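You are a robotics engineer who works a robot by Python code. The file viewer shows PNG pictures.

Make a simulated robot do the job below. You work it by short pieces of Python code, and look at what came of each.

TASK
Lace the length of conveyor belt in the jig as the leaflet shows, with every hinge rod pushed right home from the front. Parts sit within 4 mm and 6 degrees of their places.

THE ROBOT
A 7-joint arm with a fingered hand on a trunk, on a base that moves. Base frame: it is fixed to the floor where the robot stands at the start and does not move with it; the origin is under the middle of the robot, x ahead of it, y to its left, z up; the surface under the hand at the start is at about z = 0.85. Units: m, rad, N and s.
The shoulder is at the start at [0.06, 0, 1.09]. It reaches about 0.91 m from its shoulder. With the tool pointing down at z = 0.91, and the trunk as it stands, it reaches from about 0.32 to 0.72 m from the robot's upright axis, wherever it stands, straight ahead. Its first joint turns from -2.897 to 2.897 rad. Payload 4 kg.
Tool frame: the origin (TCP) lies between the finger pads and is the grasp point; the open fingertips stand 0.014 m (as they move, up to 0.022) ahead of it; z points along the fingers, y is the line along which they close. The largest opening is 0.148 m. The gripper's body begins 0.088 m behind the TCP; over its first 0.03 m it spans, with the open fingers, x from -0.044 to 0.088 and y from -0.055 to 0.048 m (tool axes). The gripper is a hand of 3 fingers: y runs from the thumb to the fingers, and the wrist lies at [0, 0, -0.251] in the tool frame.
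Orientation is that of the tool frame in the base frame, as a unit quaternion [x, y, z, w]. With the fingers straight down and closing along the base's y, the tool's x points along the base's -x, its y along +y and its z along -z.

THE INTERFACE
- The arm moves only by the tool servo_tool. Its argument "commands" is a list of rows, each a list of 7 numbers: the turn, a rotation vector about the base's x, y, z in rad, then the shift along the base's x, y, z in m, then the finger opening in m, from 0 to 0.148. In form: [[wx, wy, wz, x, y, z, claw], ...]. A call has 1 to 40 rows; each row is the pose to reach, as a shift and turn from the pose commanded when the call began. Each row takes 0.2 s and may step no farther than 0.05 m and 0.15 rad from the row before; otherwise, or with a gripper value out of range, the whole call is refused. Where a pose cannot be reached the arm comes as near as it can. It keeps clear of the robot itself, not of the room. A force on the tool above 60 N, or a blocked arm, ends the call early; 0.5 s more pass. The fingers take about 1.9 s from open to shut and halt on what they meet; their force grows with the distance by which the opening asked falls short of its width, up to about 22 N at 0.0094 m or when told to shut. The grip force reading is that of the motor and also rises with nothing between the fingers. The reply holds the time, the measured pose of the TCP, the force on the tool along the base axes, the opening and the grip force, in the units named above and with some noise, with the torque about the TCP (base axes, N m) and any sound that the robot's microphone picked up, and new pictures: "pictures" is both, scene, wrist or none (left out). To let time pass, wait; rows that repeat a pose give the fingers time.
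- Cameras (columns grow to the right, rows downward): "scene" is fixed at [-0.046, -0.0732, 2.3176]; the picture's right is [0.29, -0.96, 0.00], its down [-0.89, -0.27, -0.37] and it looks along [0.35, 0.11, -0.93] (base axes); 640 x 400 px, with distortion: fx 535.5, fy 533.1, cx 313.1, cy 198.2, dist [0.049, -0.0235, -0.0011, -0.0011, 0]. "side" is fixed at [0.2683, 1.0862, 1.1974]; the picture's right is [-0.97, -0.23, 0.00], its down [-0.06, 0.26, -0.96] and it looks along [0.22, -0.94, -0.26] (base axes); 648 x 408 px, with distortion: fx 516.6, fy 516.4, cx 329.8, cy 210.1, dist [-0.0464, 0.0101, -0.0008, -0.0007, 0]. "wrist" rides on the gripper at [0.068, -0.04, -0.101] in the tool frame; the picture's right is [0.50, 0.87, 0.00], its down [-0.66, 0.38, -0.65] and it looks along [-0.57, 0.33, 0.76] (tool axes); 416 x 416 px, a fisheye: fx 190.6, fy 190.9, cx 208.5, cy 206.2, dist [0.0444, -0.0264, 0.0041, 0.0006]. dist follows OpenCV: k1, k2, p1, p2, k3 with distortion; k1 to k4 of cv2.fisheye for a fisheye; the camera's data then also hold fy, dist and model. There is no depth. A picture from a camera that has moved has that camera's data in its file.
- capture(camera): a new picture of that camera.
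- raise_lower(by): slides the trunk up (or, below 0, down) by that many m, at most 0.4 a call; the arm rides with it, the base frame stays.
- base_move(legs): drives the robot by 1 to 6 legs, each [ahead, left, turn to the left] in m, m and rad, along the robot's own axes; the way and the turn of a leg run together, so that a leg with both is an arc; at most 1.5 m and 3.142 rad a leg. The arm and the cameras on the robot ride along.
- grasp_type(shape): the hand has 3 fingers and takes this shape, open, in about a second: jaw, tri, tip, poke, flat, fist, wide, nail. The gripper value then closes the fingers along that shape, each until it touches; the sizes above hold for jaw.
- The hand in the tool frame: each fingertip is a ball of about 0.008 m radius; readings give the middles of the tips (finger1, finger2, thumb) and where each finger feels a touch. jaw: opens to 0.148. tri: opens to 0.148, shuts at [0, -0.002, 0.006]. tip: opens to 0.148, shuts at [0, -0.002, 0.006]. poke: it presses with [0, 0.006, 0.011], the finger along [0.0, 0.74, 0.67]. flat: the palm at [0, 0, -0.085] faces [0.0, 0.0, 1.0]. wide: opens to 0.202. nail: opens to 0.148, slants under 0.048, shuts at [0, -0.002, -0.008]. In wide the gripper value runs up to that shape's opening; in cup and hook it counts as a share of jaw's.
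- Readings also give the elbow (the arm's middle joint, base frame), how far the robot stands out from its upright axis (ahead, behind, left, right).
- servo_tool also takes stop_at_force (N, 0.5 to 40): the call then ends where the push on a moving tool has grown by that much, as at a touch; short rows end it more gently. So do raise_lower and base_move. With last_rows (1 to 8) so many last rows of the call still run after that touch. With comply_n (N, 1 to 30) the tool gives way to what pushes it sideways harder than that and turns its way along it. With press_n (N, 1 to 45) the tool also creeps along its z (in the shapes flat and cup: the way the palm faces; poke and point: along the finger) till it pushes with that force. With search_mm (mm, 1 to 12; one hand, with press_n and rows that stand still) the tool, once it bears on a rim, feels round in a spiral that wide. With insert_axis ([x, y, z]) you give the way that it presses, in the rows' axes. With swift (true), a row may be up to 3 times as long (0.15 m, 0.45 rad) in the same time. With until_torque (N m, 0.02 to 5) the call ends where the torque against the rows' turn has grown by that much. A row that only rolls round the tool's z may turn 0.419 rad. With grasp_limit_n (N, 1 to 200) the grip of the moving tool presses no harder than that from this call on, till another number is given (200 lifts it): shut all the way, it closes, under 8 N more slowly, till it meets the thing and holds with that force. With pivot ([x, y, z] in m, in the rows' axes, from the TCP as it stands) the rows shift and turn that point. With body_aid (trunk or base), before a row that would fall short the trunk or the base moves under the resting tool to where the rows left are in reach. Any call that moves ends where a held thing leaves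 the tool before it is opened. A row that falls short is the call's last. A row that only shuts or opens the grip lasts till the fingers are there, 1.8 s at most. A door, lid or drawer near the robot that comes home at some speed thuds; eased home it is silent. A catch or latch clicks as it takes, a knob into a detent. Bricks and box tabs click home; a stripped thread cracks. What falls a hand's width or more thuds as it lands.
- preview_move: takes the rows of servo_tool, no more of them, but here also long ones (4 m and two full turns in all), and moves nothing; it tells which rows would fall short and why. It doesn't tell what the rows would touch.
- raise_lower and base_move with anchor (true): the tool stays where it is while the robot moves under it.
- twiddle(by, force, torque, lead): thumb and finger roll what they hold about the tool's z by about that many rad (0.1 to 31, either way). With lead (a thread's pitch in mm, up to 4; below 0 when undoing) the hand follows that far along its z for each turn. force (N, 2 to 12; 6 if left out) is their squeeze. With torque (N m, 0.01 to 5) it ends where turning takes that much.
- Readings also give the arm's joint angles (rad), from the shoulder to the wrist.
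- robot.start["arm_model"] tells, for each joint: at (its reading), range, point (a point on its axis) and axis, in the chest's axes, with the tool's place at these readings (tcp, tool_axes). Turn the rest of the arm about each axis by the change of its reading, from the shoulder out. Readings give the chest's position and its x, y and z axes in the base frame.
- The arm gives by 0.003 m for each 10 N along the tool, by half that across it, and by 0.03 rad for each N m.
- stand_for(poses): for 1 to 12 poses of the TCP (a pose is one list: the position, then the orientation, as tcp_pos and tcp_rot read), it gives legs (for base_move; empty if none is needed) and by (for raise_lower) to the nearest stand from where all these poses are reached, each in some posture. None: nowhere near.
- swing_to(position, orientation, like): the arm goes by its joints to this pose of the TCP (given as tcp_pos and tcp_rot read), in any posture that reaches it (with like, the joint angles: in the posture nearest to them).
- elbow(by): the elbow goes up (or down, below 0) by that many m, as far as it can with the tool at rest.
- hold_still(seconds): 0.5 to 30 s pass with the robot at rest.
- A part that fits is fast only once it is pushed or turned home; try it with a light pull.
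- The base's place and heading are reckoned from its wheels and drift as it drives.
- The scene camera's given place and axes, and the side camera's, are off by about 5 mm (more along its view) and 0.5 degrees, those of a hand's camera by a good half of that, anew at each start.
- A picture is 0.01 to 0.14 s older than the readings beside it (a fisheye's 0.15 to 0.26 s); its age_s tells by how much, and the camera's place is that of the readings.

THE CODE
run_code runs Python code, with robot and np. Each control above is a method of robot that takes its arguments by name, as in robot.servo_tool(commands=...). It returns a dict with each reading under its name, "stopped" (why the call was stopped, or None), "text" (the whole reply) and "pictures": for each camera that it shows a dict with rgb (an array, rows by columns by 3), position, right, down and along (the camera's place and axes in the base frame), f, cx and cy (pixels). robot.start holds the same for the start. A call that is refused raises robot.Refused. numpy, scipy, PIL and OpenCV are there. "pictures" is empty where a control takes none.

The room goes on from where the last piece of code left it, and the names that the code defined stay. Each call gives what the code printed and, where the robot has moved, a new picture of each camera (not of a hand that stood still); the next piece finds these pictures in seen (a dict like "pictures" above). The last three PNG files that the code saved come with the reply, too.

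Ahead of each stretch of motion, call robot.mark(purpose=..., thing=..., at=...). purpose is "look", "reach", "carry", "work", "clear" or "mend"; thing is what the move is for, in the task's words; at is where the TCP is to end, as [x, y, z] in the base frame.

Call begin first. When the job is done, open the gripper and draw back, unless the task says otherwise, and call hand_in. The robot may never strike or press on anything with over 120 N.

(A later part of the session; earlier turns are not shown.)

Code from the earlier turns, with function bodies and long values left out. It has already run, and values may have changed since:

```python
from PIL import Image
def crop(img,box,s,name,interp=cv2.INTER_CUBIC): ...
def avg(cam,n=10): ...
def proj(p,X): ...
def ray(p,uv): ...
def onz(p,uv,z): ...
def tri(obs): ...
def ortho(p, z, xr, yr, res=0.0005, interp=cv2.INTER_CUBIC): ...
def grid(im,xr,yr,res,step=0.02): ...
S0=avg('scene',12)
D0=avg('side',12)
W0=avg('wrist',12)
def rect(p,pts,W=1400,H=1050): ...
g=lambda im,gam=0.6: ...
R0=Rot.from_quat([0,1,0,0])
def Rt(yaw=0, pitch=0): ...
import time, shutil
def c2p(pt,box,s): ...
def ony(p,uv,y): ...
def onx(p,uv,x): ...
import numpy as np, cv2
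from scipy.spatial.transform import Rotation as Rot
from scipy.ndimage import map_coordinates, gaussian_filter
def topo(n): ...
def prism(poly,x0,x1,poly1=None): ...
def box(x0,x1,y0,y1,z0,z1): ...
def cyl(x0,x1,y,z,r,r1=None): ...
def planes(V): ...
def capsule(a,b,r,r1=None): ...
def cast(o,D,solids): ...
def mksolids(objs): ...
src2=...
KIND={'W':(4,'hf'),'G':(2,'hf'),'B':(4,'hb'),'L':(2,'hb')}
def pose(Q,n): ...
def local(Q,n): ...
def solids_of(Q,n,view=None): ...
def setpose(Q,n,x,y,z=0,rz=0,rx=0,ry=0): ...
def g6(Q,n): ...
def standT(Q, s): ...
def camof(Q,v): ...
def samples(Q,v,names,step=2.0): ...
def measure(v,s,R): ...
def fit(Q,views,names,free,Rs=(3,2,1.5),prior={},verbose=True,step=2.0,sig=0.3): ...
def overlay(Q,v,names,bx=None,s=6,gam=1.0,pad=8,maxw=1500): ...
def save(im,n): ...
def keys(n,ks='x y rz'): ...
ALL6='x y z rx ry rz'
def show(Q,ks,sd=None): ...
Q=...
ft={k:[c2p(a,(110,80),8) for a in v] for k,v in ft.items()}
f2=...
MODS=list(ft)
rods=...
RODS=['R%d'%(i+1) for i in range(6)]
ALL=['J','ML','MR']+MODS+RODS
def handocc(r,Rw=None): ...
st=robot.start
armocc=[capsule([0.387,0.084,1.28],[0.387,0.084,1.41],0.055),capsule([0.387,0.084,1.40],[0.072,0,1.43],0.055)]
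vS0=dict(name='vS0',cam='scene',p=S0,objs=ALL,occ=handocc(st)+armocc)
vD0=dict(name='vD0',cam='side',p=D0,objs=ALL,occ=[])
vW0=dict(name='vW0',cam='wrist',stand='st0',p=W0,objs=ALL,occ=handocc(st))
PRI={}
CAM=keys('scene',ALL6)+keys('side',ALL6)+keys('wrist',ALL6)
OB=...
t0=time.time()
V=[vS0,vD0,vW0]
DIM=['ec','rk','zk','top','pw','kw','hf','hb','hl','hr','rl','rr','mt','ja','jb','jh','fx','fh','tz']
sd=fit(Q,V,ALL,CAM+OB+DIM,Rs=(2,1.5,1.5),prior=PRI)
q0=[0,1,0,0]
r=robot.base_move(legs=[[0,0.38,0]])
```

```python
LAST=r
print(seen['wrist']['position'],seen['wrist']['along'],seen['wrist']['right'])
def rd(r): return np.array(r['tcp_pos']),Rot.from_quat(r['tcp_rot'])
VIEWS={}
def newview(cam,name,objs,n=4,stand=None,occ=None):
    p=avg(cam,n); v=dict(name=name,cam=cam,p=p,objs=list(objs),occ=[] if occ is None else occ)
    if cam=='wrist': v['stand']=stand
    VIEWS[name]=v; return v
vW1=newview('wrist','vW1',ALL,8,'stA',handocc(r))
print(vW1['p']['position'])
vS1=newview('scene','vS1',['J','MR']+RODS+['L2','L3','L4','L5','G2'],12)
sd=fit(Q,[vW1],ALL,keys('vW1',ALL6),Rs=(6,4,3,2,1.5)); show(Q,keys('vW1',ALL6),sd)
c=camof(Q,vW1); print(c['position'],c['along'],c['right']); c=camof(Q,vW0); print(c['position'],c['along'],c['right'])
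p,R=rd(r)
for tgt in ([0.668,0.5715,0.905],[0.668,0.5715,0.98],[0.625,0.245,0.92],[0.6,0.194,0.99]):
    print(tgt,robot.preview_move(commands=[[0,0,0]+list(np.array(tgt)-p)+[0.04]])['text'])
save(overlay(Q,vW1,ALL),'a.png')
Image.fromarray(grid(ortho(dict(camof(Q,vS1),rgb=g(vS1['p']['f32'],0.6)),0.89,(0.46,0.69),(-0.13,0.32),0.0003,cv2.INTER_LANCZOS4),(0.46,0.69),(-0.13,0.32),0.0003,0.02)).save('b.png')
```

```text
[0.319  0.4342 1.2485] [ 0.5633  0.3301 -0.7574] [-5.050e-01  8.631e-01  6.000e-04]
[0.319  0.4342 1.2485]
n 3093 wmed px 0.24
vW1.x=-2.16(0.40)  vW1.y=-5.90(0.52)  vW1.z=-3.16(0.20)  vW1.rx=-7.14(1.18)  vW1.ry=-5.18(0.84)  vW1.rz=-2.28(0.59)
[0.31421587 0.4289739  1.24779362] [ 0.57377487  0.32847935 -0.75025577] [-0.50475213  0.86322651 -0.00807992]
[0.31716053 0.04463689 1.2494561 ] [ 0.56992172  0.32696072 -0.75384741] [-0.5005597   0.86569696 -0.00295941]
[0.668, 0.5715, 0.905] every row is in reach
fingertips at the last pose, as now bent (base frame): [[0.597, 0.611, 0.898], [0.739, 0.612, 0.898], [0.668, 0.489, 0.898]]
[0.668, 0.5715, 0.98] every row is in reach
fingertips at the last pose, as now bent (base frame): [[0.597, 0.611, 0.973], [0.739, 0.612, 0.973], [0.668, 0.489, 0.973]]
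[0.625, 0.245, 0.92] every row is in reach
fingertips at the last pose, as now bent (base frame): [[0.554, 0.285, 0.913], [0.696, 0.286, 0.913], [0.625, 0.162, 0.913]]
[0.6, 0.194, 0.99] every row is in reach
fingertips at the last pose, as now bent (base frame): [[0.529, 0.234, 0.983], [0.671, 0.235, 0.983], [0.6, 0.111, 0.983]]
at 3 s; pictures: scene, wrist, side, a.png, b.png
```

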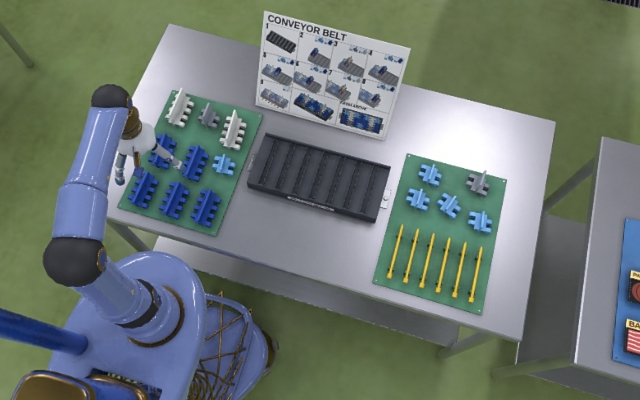

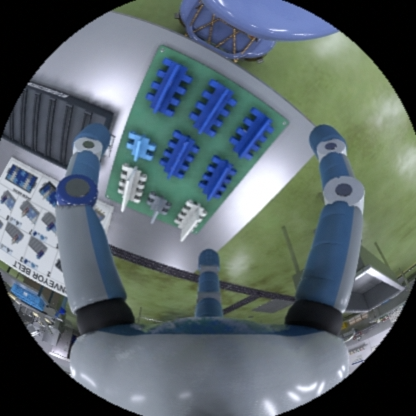

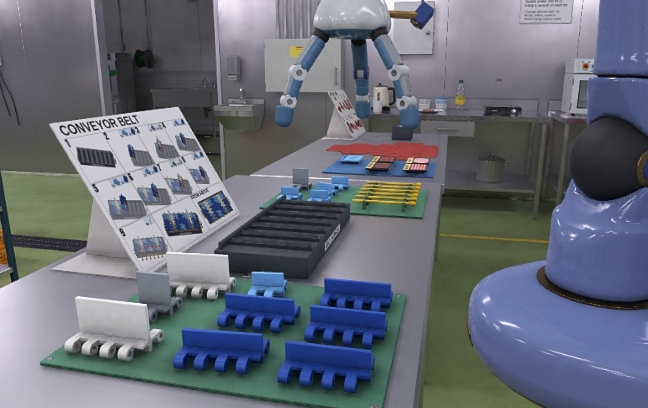

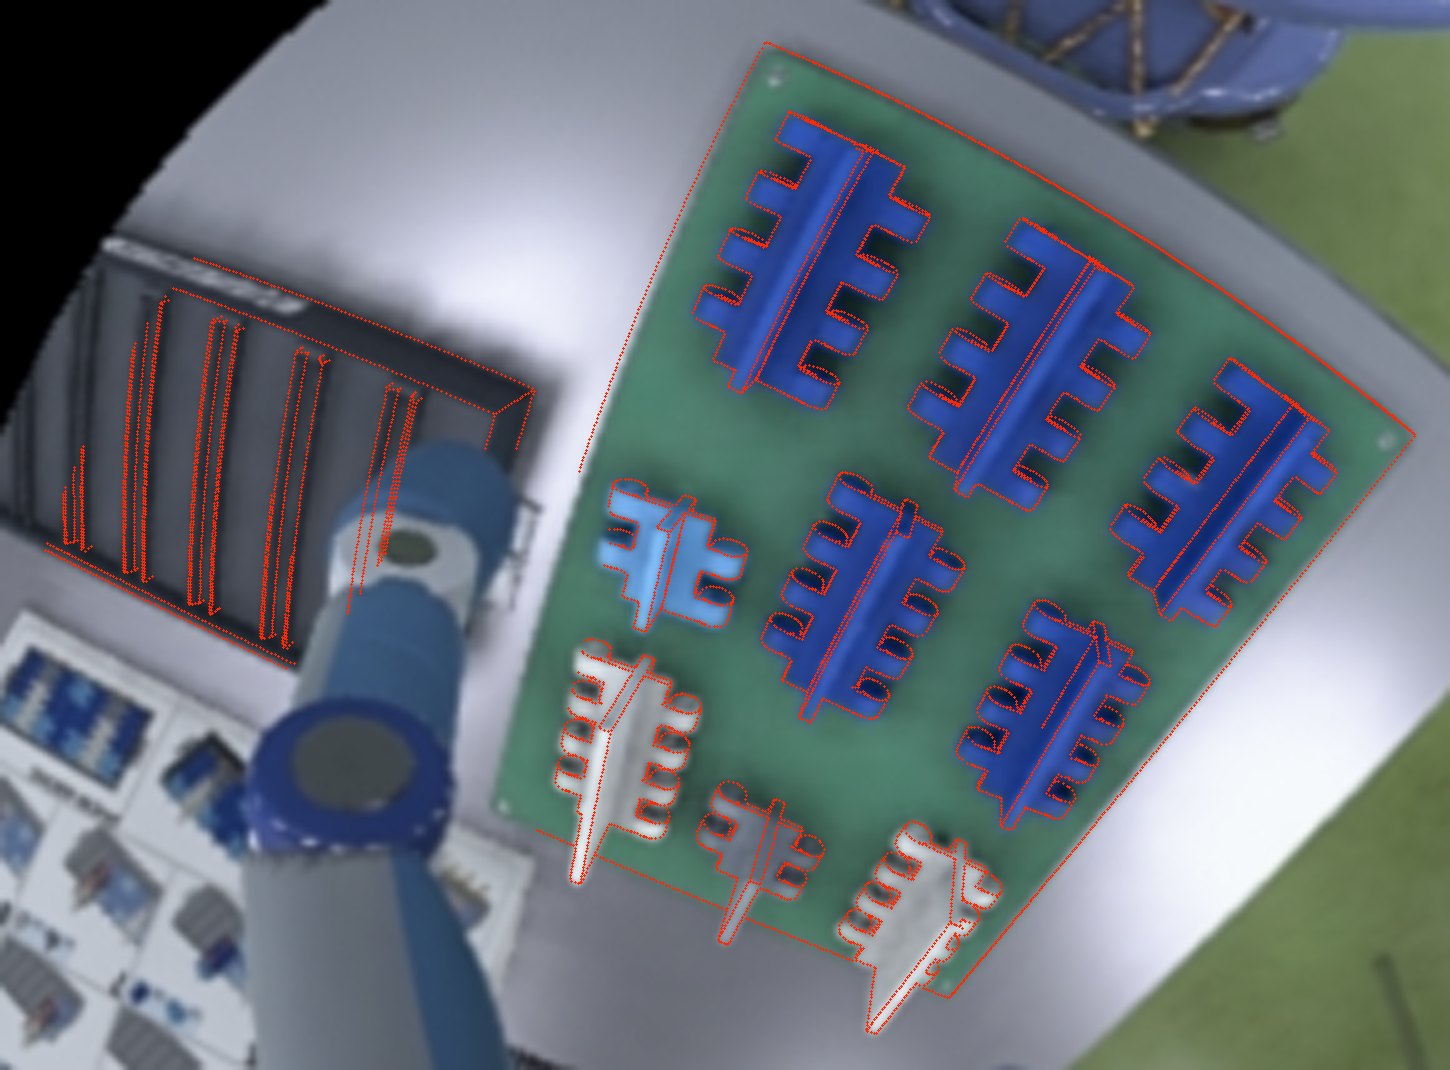

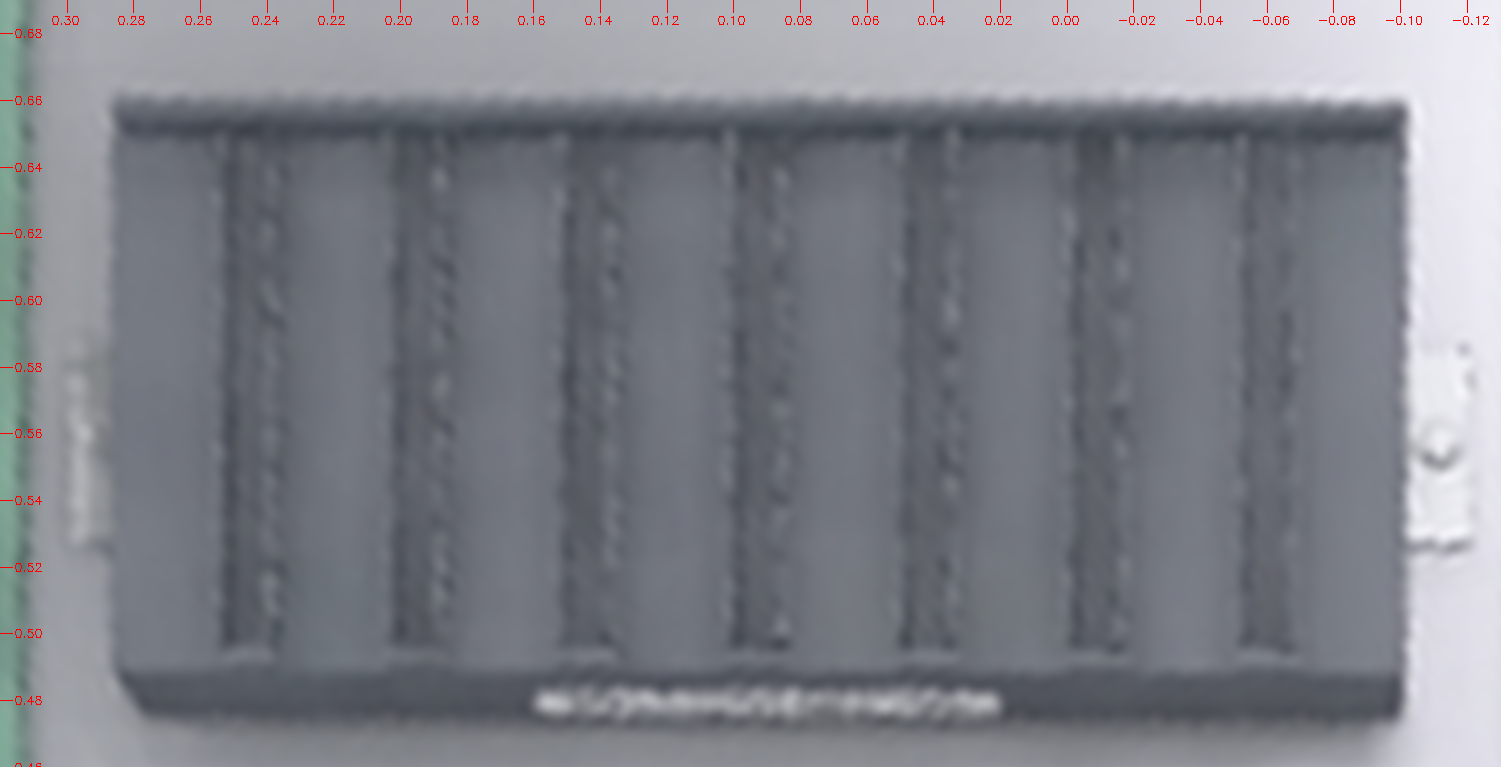

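```python
def polymask(polys,sh=(416,416),dil=2):
    m=np.zeros(sh,np.uint8)
    for p in polys: cv2.fillPoly(m,[np.array(p,np.int32)],1)
    return cv2.dilate(m,np.ones((2*dil+1,2*dil+1),np.uint8))>0
mopen=polymask([[(95,121),(110,128),(110,145),(101,160),(100,200),(108,250),(128,322),(200,316),(197,255),(208,247),(220,255),(222,316),(290,325),(312,250),(324,180),(318,155),(309,140),(312,126),(326,122),(345,140),(352,165),(366,190),(360,260),(345,330),(350,416),(65,416),(76,320),(60,260),(54,190),(68,165),(74,138)]])
for v in (vW0,vW1): v['mask']=mopen; v['occ']=[]
def viewprior(n,a=0.0004,b=0.001):
    for k in 'xyz': PRI[n+'.'+k]=(0,a); PRI[n+'.r'+k]=(0,b)
    return keys(n,ALL6)
for k in keys('vW1',ALL6): Q[k]=0.
Q['stA.x']=-0.003;Q['stA.y']=-0.005
fit(Q,[vW1],ALL,keys('stA'),Rs=(4,3,2))
V=[vS0,vS1,vD0,vW0,vW1]
sd=fit(Q,V,ALL,CAM+OB+DIM+keys('stA')+viewprior('vW0')+viewprior('vW1'),Rs=(2.5,2,1.5,1.5),prior=PRI)
show(Q,CAM,sd);show(Q,DIM,sd);show(Q,keys('stA')+keys('vW0',ALL6)+keys('vW1',ALL6),sd)
for n in ['J']+MODS: show(Q,keys(n),sd)
save(overlay(Q,vW1,ALL),'a.png'); save(overlay(Q,vW0,['J'],gam=0.6),'b.png')
crop(seen['side']['rgb'],(260,0,450,150),7,'c.png',cv2.INTER_LANCZOS4)
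```

```text
n 3027 wmed px 0.26
n 17855 wmed px 0.13
scene.x=-2.24(2.40)  scene.y=1.20(2.50)  scene.z=-0.70(1.76)  scene.rx=1.31(1.37)  scene.ry=4.91(1.36)  scene.rz=-1.47(2.10)  side.x=-1.03(2.66)  side.y=0.49(1.56)  side.z=-0.47(1.82)  side.rx=1.15(0.26)  side.ry=3.44(2.18)  side.rz=0.54(0.69)  wrist.x=-0.40(1.63)  wrist.y=0.29(1.58)  wrist.z=-0.40(1.55)  wrist.rx=-7.82(1.10)  wrist.ry=-3.65(1.69)  wrist.rz=-5.84(1.86)
ec=0.40(0.06)  rk=7.71(0.05)  zk=9.19(0.12)  top=16.84(0.13)  pw=16.14(0.08)  kw=11.86(0.07)  hf=64.79(0.15)  hb=38.75(0.12)  hl=11.13(0.64)  hr=5.56(0.20)  rl=150.04(0.73)  rr=3.19(0.06)  mt=4.75(0.11)  ja=86.06(0.14)  jb=194.84(0.20)  jh=39.04(0.14)  fx=74.21(0.31)  fh=13.42(0.36)  tz=848.94(1.52)
stA.x=-2.93(1.18)  stA.y=-6.34(0.83)  stA.rz=-1.10(1.55)  vW0.x=-0.02(0.40)  vW0.y=-0.08(0.37)  vW0.z=0.09(0.36)  vW0.rx=0.63(0.85)  vW0.ry=0.42(0.90)  vW0.rz=0.19(0.92)  vW1.x=0.00(0.40)  vW1.y=0.09(0.37)  vW1.z=-0.11(0.36)  vW1.rx=-1.12(0.86)  vW1.ry=-0.65(0.91)  vW1.rz=-0.56(0.93)
J.x=577.56(1.69)  J.y=92.19(1.76)  J.rz=-1.00(2.34)
W1.x=670.34(1.94)  W1.y=571.46(1.88)  W1.rz=-3.49(3.29)
G1.x=670.10(1.85)  G1.y=474.30(1.87)  G1.rz=-5.94(6.89)
W2.x=644.70(1.77)  W2.y=387.10(1.84)  W2.rz=90.92(3.94)
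B1.x=522.08(1.92)  B1.y=567.65(1.76)  B1.rz=93.03(3.39)
B2.x=513.42(1.81)  B2.y=462.08(1.74)  B2.rz=11.56(3.55)
L1.x=531.85(1.75)  L1.y=375.70(1.75)  L1.rz=121.21(6.02)
B3.x=389.56(1.91)  B3.y=572.15(1.71)  B3.rz=0.43(3.27)
B4.x=386.04(1.82)  B4.y=473.72(1.69)  B4.rz=-5.83(3.47)
B5.x=389.37(1.74)  B5.y=377.87(1.68)  B5.rz=-0.66(3.60)
L2.x=680.11(1.92)  L2.y=-220.71(1.90)  L2.rz=-66.10(7.73)
G2.x=690.29(2.09)  G2.y=-361.75(1.94)  G2.rz=-121.54(7.83)
L3.x=593.34(1.88)  L3.y=-204.03(1.82)  L3.rz=-45.90(7.80)
L4.x=601.07(1.98)  L4.y=-293.82(1.85)  L4.rz=-344.12(7.21)
L5.x=576.25(2.10)  L5.y=-389.26(1.85)  L5.rz=62.29(7.76)
at 3 s; pictures: a.png, b.png, c.png
```

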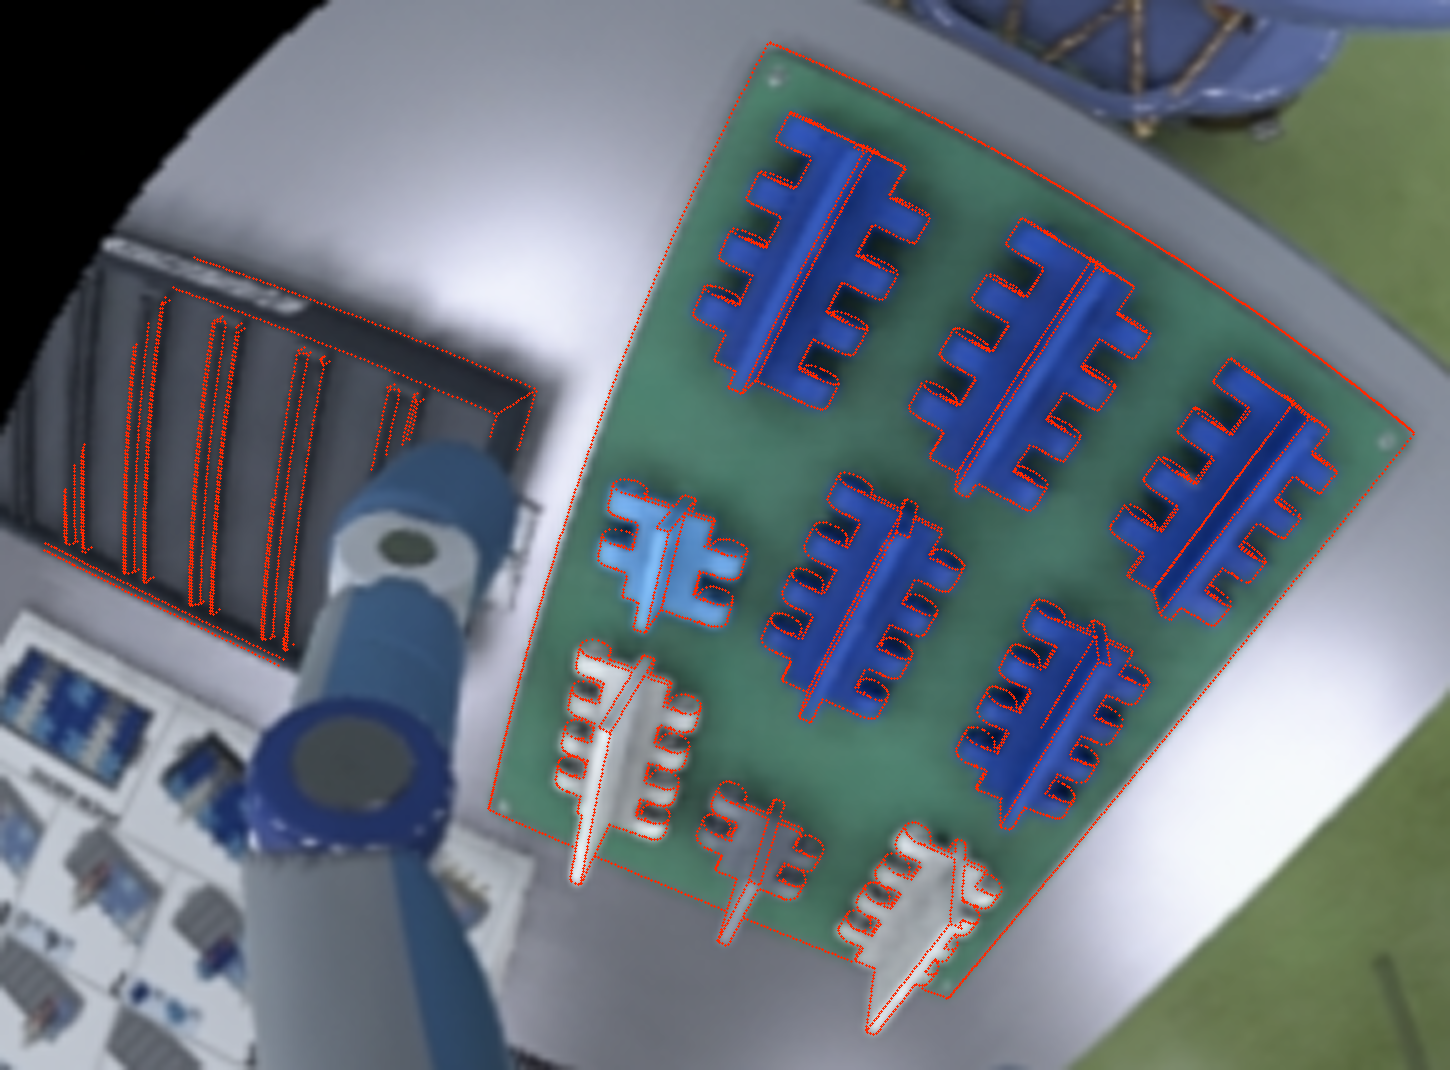

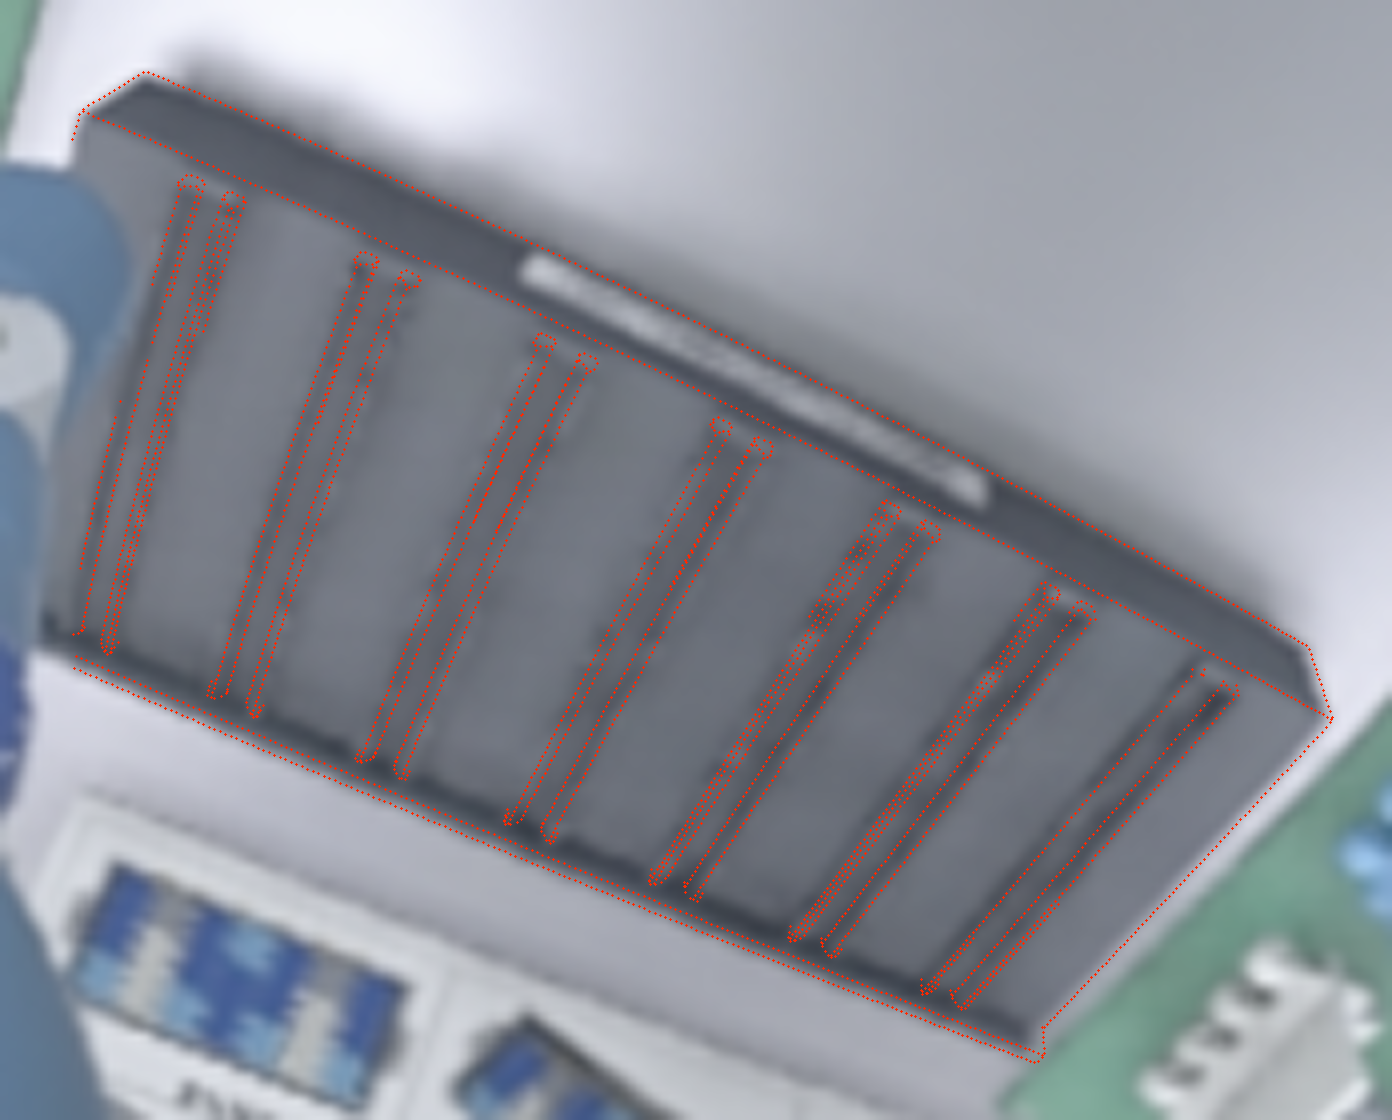

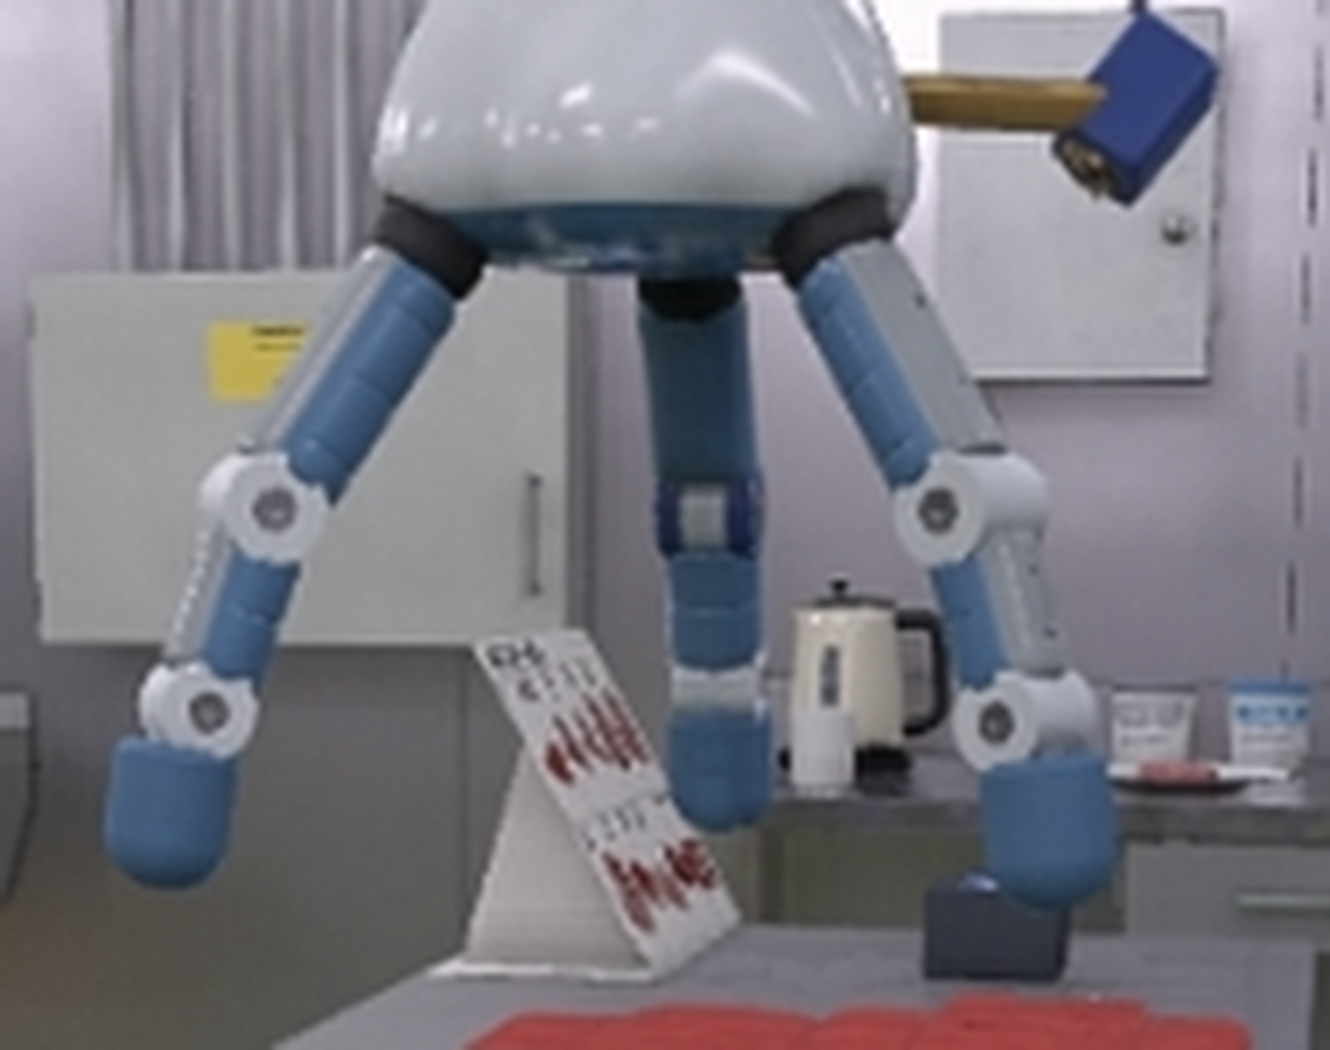

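```python
src3=r'''
from scipy.spatial.transform import Slerp
MO=np.array([0.068,-0.0393,-0.101]); _A=np.array([[0.4993,0.8664,-0.0002],[-0.6554,0.3776,-0.6543],[-0.5667,0.3268,0.7563]]).T
_U,_,_W=np.linalg.svd(_A); MA=_U@_W
def tcp_from_pic(p):
    A=np.array([p['right'],p['down'],p['along']]).T; R=Rot.from_matrix(A@MA.T); return p['position']-R.apply(MO),R
def tcp_true(Q,v): # world pose of the TCP from a fitted wrist view
    c=camof(Q,v); A=np.array([c['right'],c['down'],c['along']]).T; e=g6(Q,'wrist')
    A0=A@Rot.from_rotvec(e[3:]).as_matrix().T; o=c['position']-A0@e[:3]; R=Rot.from_matrix(A0@MA.T); return o-R.apply(MO),R
def w2r(p,R):
    A,t=standT(Q,STAND); return A.T@(np.asarray(p)-t),Rot.from_matrix(A.T)*R
def r2w(p,R):
    A,t=standT(Q,STAND); return A@np.asarray(p)+t,Rot.from_matrix(A)*R
def path(p0,R0_,g0,wps,vmax=0.045,acc=0.016,rad=0.04,vend=0.004,wmax=0.12):
    # wps: list of (p,R,grip); corners rounded; returns rows as absolute poses
    Ps=[np.array(p0,float)]+[np.array(w[0],float) for w in wps]; Rs=[R0_]+[w[1] for w in wps]; Gs=[g0]+[w[2] for w in wps]
    pts=[Ps[0]];us=[0.]
    for i in range(1,len(Ps)-1):
        a,b,c=Ps[i-1],Ps[i],Ps[i+1]; la=np.linalg.norm(b-a);lc=np.linalg.norm(c-b); ra=min(rad,la*0.5);rc=min(rad,lc*0.5)
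        A=b+(a-b)/la*ra;C=b+(c-b)/lc*rc
        for t in np.linspace(0,1,15): pts.append((1-t)**2*A+2*t*(1-t)*b+t*t*C); us.append(i+(-(1-t)**2*ra/la+t*t*rc/lc))
    pts.append(Ps[-1]);us.append(len(Ps)-1.); pts=np.array(pts);us=np.array(us)
    sl=Slerp(np.arange(len(Rs)),Rot.concatenate(Rs)); RR=sl(us)
    ds=np.maximum(np.linalg.norm(np.diff(pts,axis=0),axis=1),(RR[1:]*RR[:-1].inv()).magnitude()*vmax/wmax)+1e-9; s=np.r_[0,np.cumsum(ds)]; L=s[-1]
    for n in range(1,60):
        k=np.arange(n); st=np.minimum(np.minimum(acc*(k+0.8),vmax),vend+acc*(n-1-k)*0.8)
        if st.sum()>=L: break
    q=np.cumsum(st)/st.sum()*L; u=np.clip(np.interp(q,s,us),0,len(Ps)-1)
    return [(np.array([np.interp(x,s,pts[:,j]) for j in range(3)]),sl(uu),float(np.interp(uu,np.arange(len(Gs)),Gs))) for x,uu in zip(q,u)]
def torows(poses): return [[float(a) for a in list((R*CMD['R'].inv()).as_rotvec())+list(p-CMD['p'])+[g]] for p,R,g in poses]
def brief(r):
    print('t=%.1f'%r['time_s'],'stop:',r['stopped'],'tcp',r['tcp_pos'],'F',r['contact_force'],'T',r['ft_torque'],'w',r['gripper_width'],'gf',r['grasp_force'],'tips',r['fingertips'])
    known=('time_s','tcp_pos','tcp_rot','contact_force','ft_torque','gripper_width','grasp_force','shape','fingertips','joint angles','elbow','trunk','robot x','stands out','chest')
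    for l in r['text'].split('\n'):
        if not l.startswith(known): print('   |',l)
def run(poses,**kw):
    global LAST
    r=robot.servo_tool(commands=torows(poses),**kw); LAST=r; brief(r)
    CMD.update(p=np.array(poses[-1][0]),R=poses[-1][1],g=poses[-1][2])
    if r['stopped']:
        p,R=tcp_from_pic(robot.capture(camera='wrist')['pictures']['wrist']); CMD.update(p=p); print('   now at (world)',r2w(p,R)[0].round(4))
    return r
def wp(p,R,g): return w2r(p,R)+(g,)
def plan(wps,**k): return path(CMD['p'],CMD['R'],CMD['g'],wps,**k)
def cmdw(): return r2w(CMD['p'],CMD['R'])
def mark(purpose,thing,p): robot.mark(purpose=purpose,thing=thing,at=[round(float(a),4) for a in w2r(p,R0)[0]])
'''
open('geo3.py','w').write(src3); exec(src3)
STAND='stA'
p,R=tcp_from_pic(vW1['p']); CMD=dict(p=p,R=R,g=0.148); print(p,R.as_quat())
YOFF=0.0037
def grasp_pose(n,pitch=0,dx=0,h=None):
    if h is None: h=0.035 if n[0] in 'BL' else 0.052
    yaw=Q[n+'.rz']; Rz=Rot.from_euler('z',yaw)
    return np.array([Q[n+'.x'],Q[n+'.y'],Q['tz']+Q['mt']+h])+Rz.apply([dx,YOFF,0]),Rt(yaw,pitch)
gp,gR=grasp_pose('L1'); print(gp)
pre=gp+[0,0,0.04]
ps=plan([wp(gp+[-0.02,0.015,0.10],gR,0.036),wp(pre,gR,0.036)])
ps=[(a,b,0.036) for a,b,c in ps]
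print(len(ps))
mark('reach','short light-blue module',gp)
r=run(ps)
vW2=newview('wrist','vW2',ALL,4,STAND)
print(tcp_from_pic(vW2['p'])[0]-CMD['p'],(tcp_from_pic(vW2['p'])[1]*CMD['R'].inv()).as_rotvec())
save(overlay(Q,vW2,ALL,bx=(0,0,416,416),s=3),'a.png')
```

```text
[0.38657282 0.47389302 1.14736708] [-3.27770655e-03  9.99994250e-01 -2.54044007e-04 -8.32422708e-04]
[0.53140436 0.37937179 0.88868986]
10
t=5.7 stop: None tcp [0.534, 0.3874, 0.9292] F [0.9, 0.9, -0.4] T [-0.02, 0.0, -0.03] w 0.037 gf 0.2 tips [[0.0199, 0.01, 0.0051], [-0.0201, 0.0112, 0.0049], [0.0003, -0.0257, 0.0049]]
   | joints allow a turn about the tool's z of: [5.585, -2.094]
[-0.00063689  0.001506    0.00064955] [ 0.00252734 -0.00190584 -0.00414883]
at 6 s; pictures: scene, wrist, side, a.png
```

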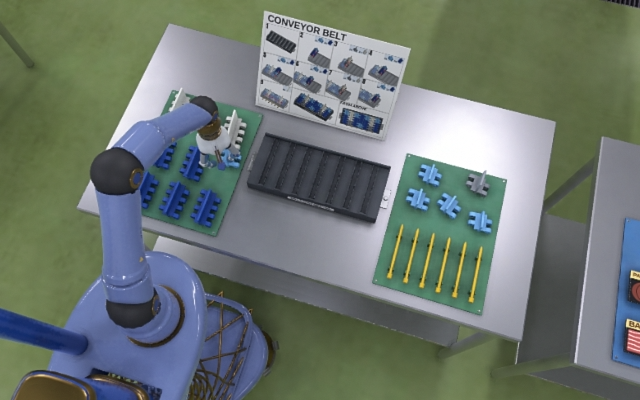

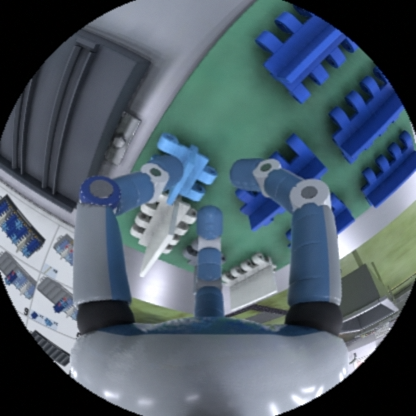

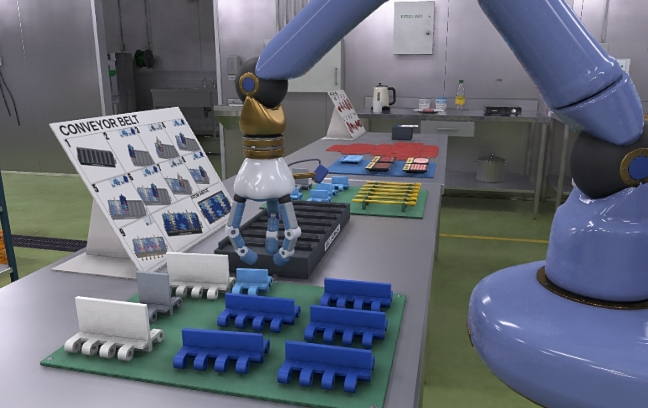

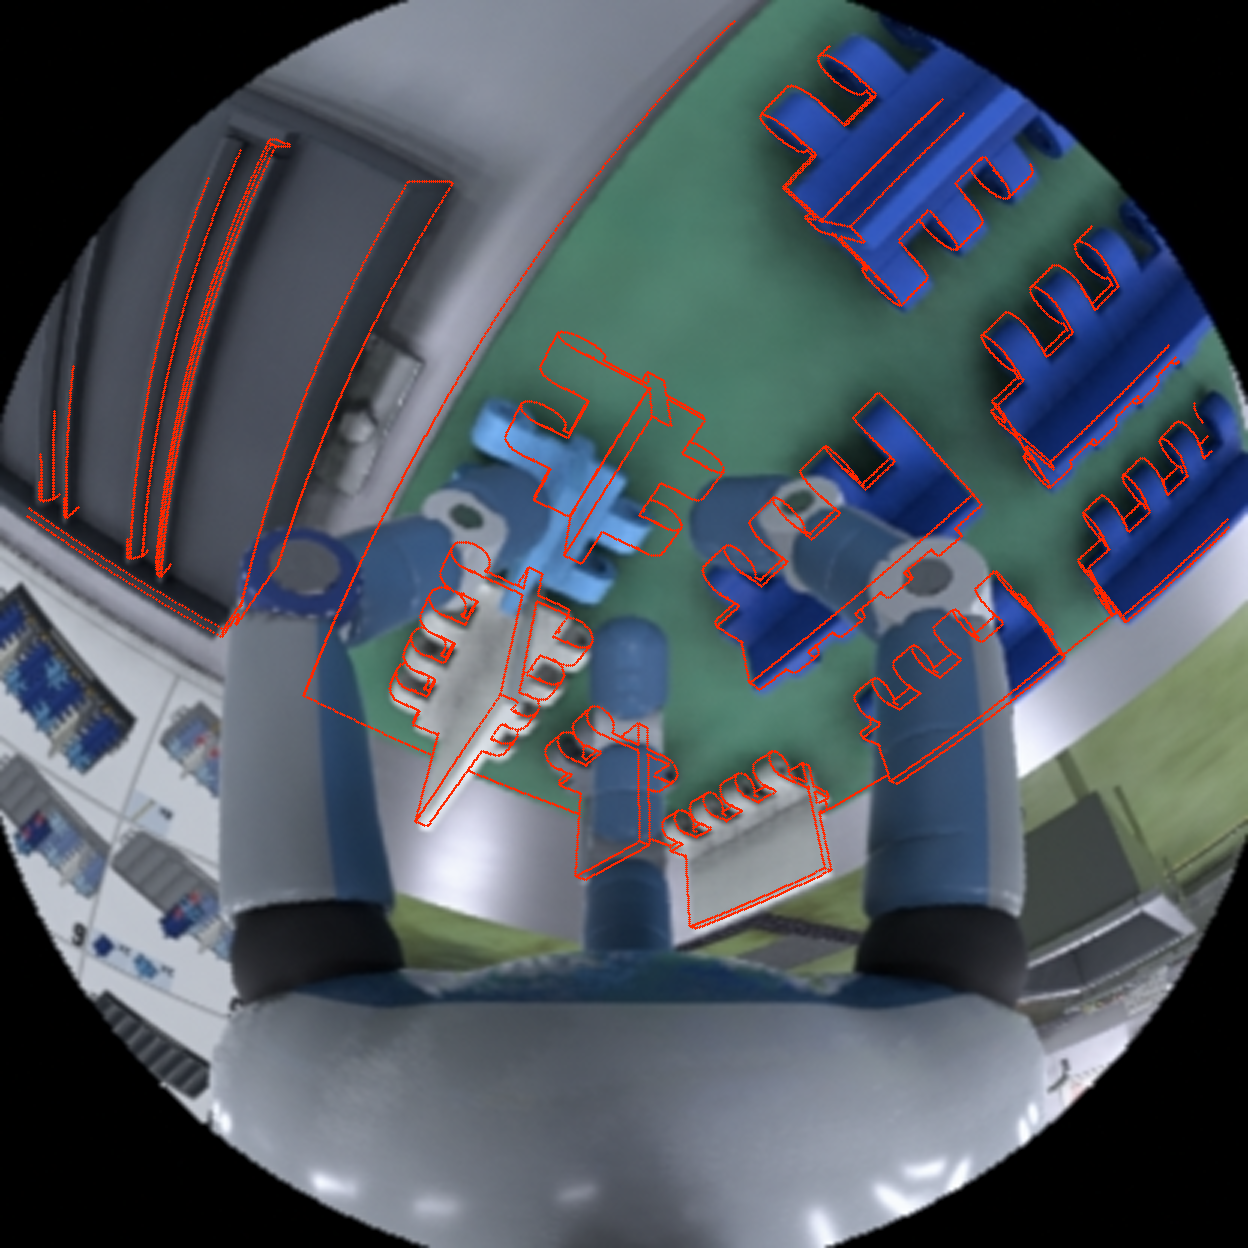

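```python
vD2=newview('side','vD2',ALL,6,occ=handocc(r)); vS2=newview('scene','vS2',ALL,6)
a=np.concatenate([cv2.resize(im[215:310,200:330],None,fx=6,fy=6,interpolation=cv2.INTER_LANCZOS4) for im in (D0['rgb'],vD2['p']['rgb'])],1); save(a,'a.png')
a=np.concatenate([cv2.resize(im[110:200,180:270],None,fx=8,fy=8,interpolation=cv2.INTER_LANCZOS4) for im in (S0['rgb'],vS2['p']['rgb'])],1); save(a,'b.png')
crop(vW2['p']['rgb'],(70,110,340,340),5,'c.png')
print([ (w2r(*x[:2])[0]).round(3).tolist() for x in ps])
```

```text
[[0.396, 0.476, 1.139], [0.411, 0.468, 1.12], [0.435, 0.454, 1.091], [0.458, 0.44, 1.061], [0.482, 0.427, 1.032], [0.505, 0.413, 1.002], [0.522, 0.403, 0.97], [0.531, 0.396, 0.946], [0.536, 0.393, 0.932], [0.537, 0.392, 0.929]]
at 6 s; pictures: a.png, b.png, c.png
```

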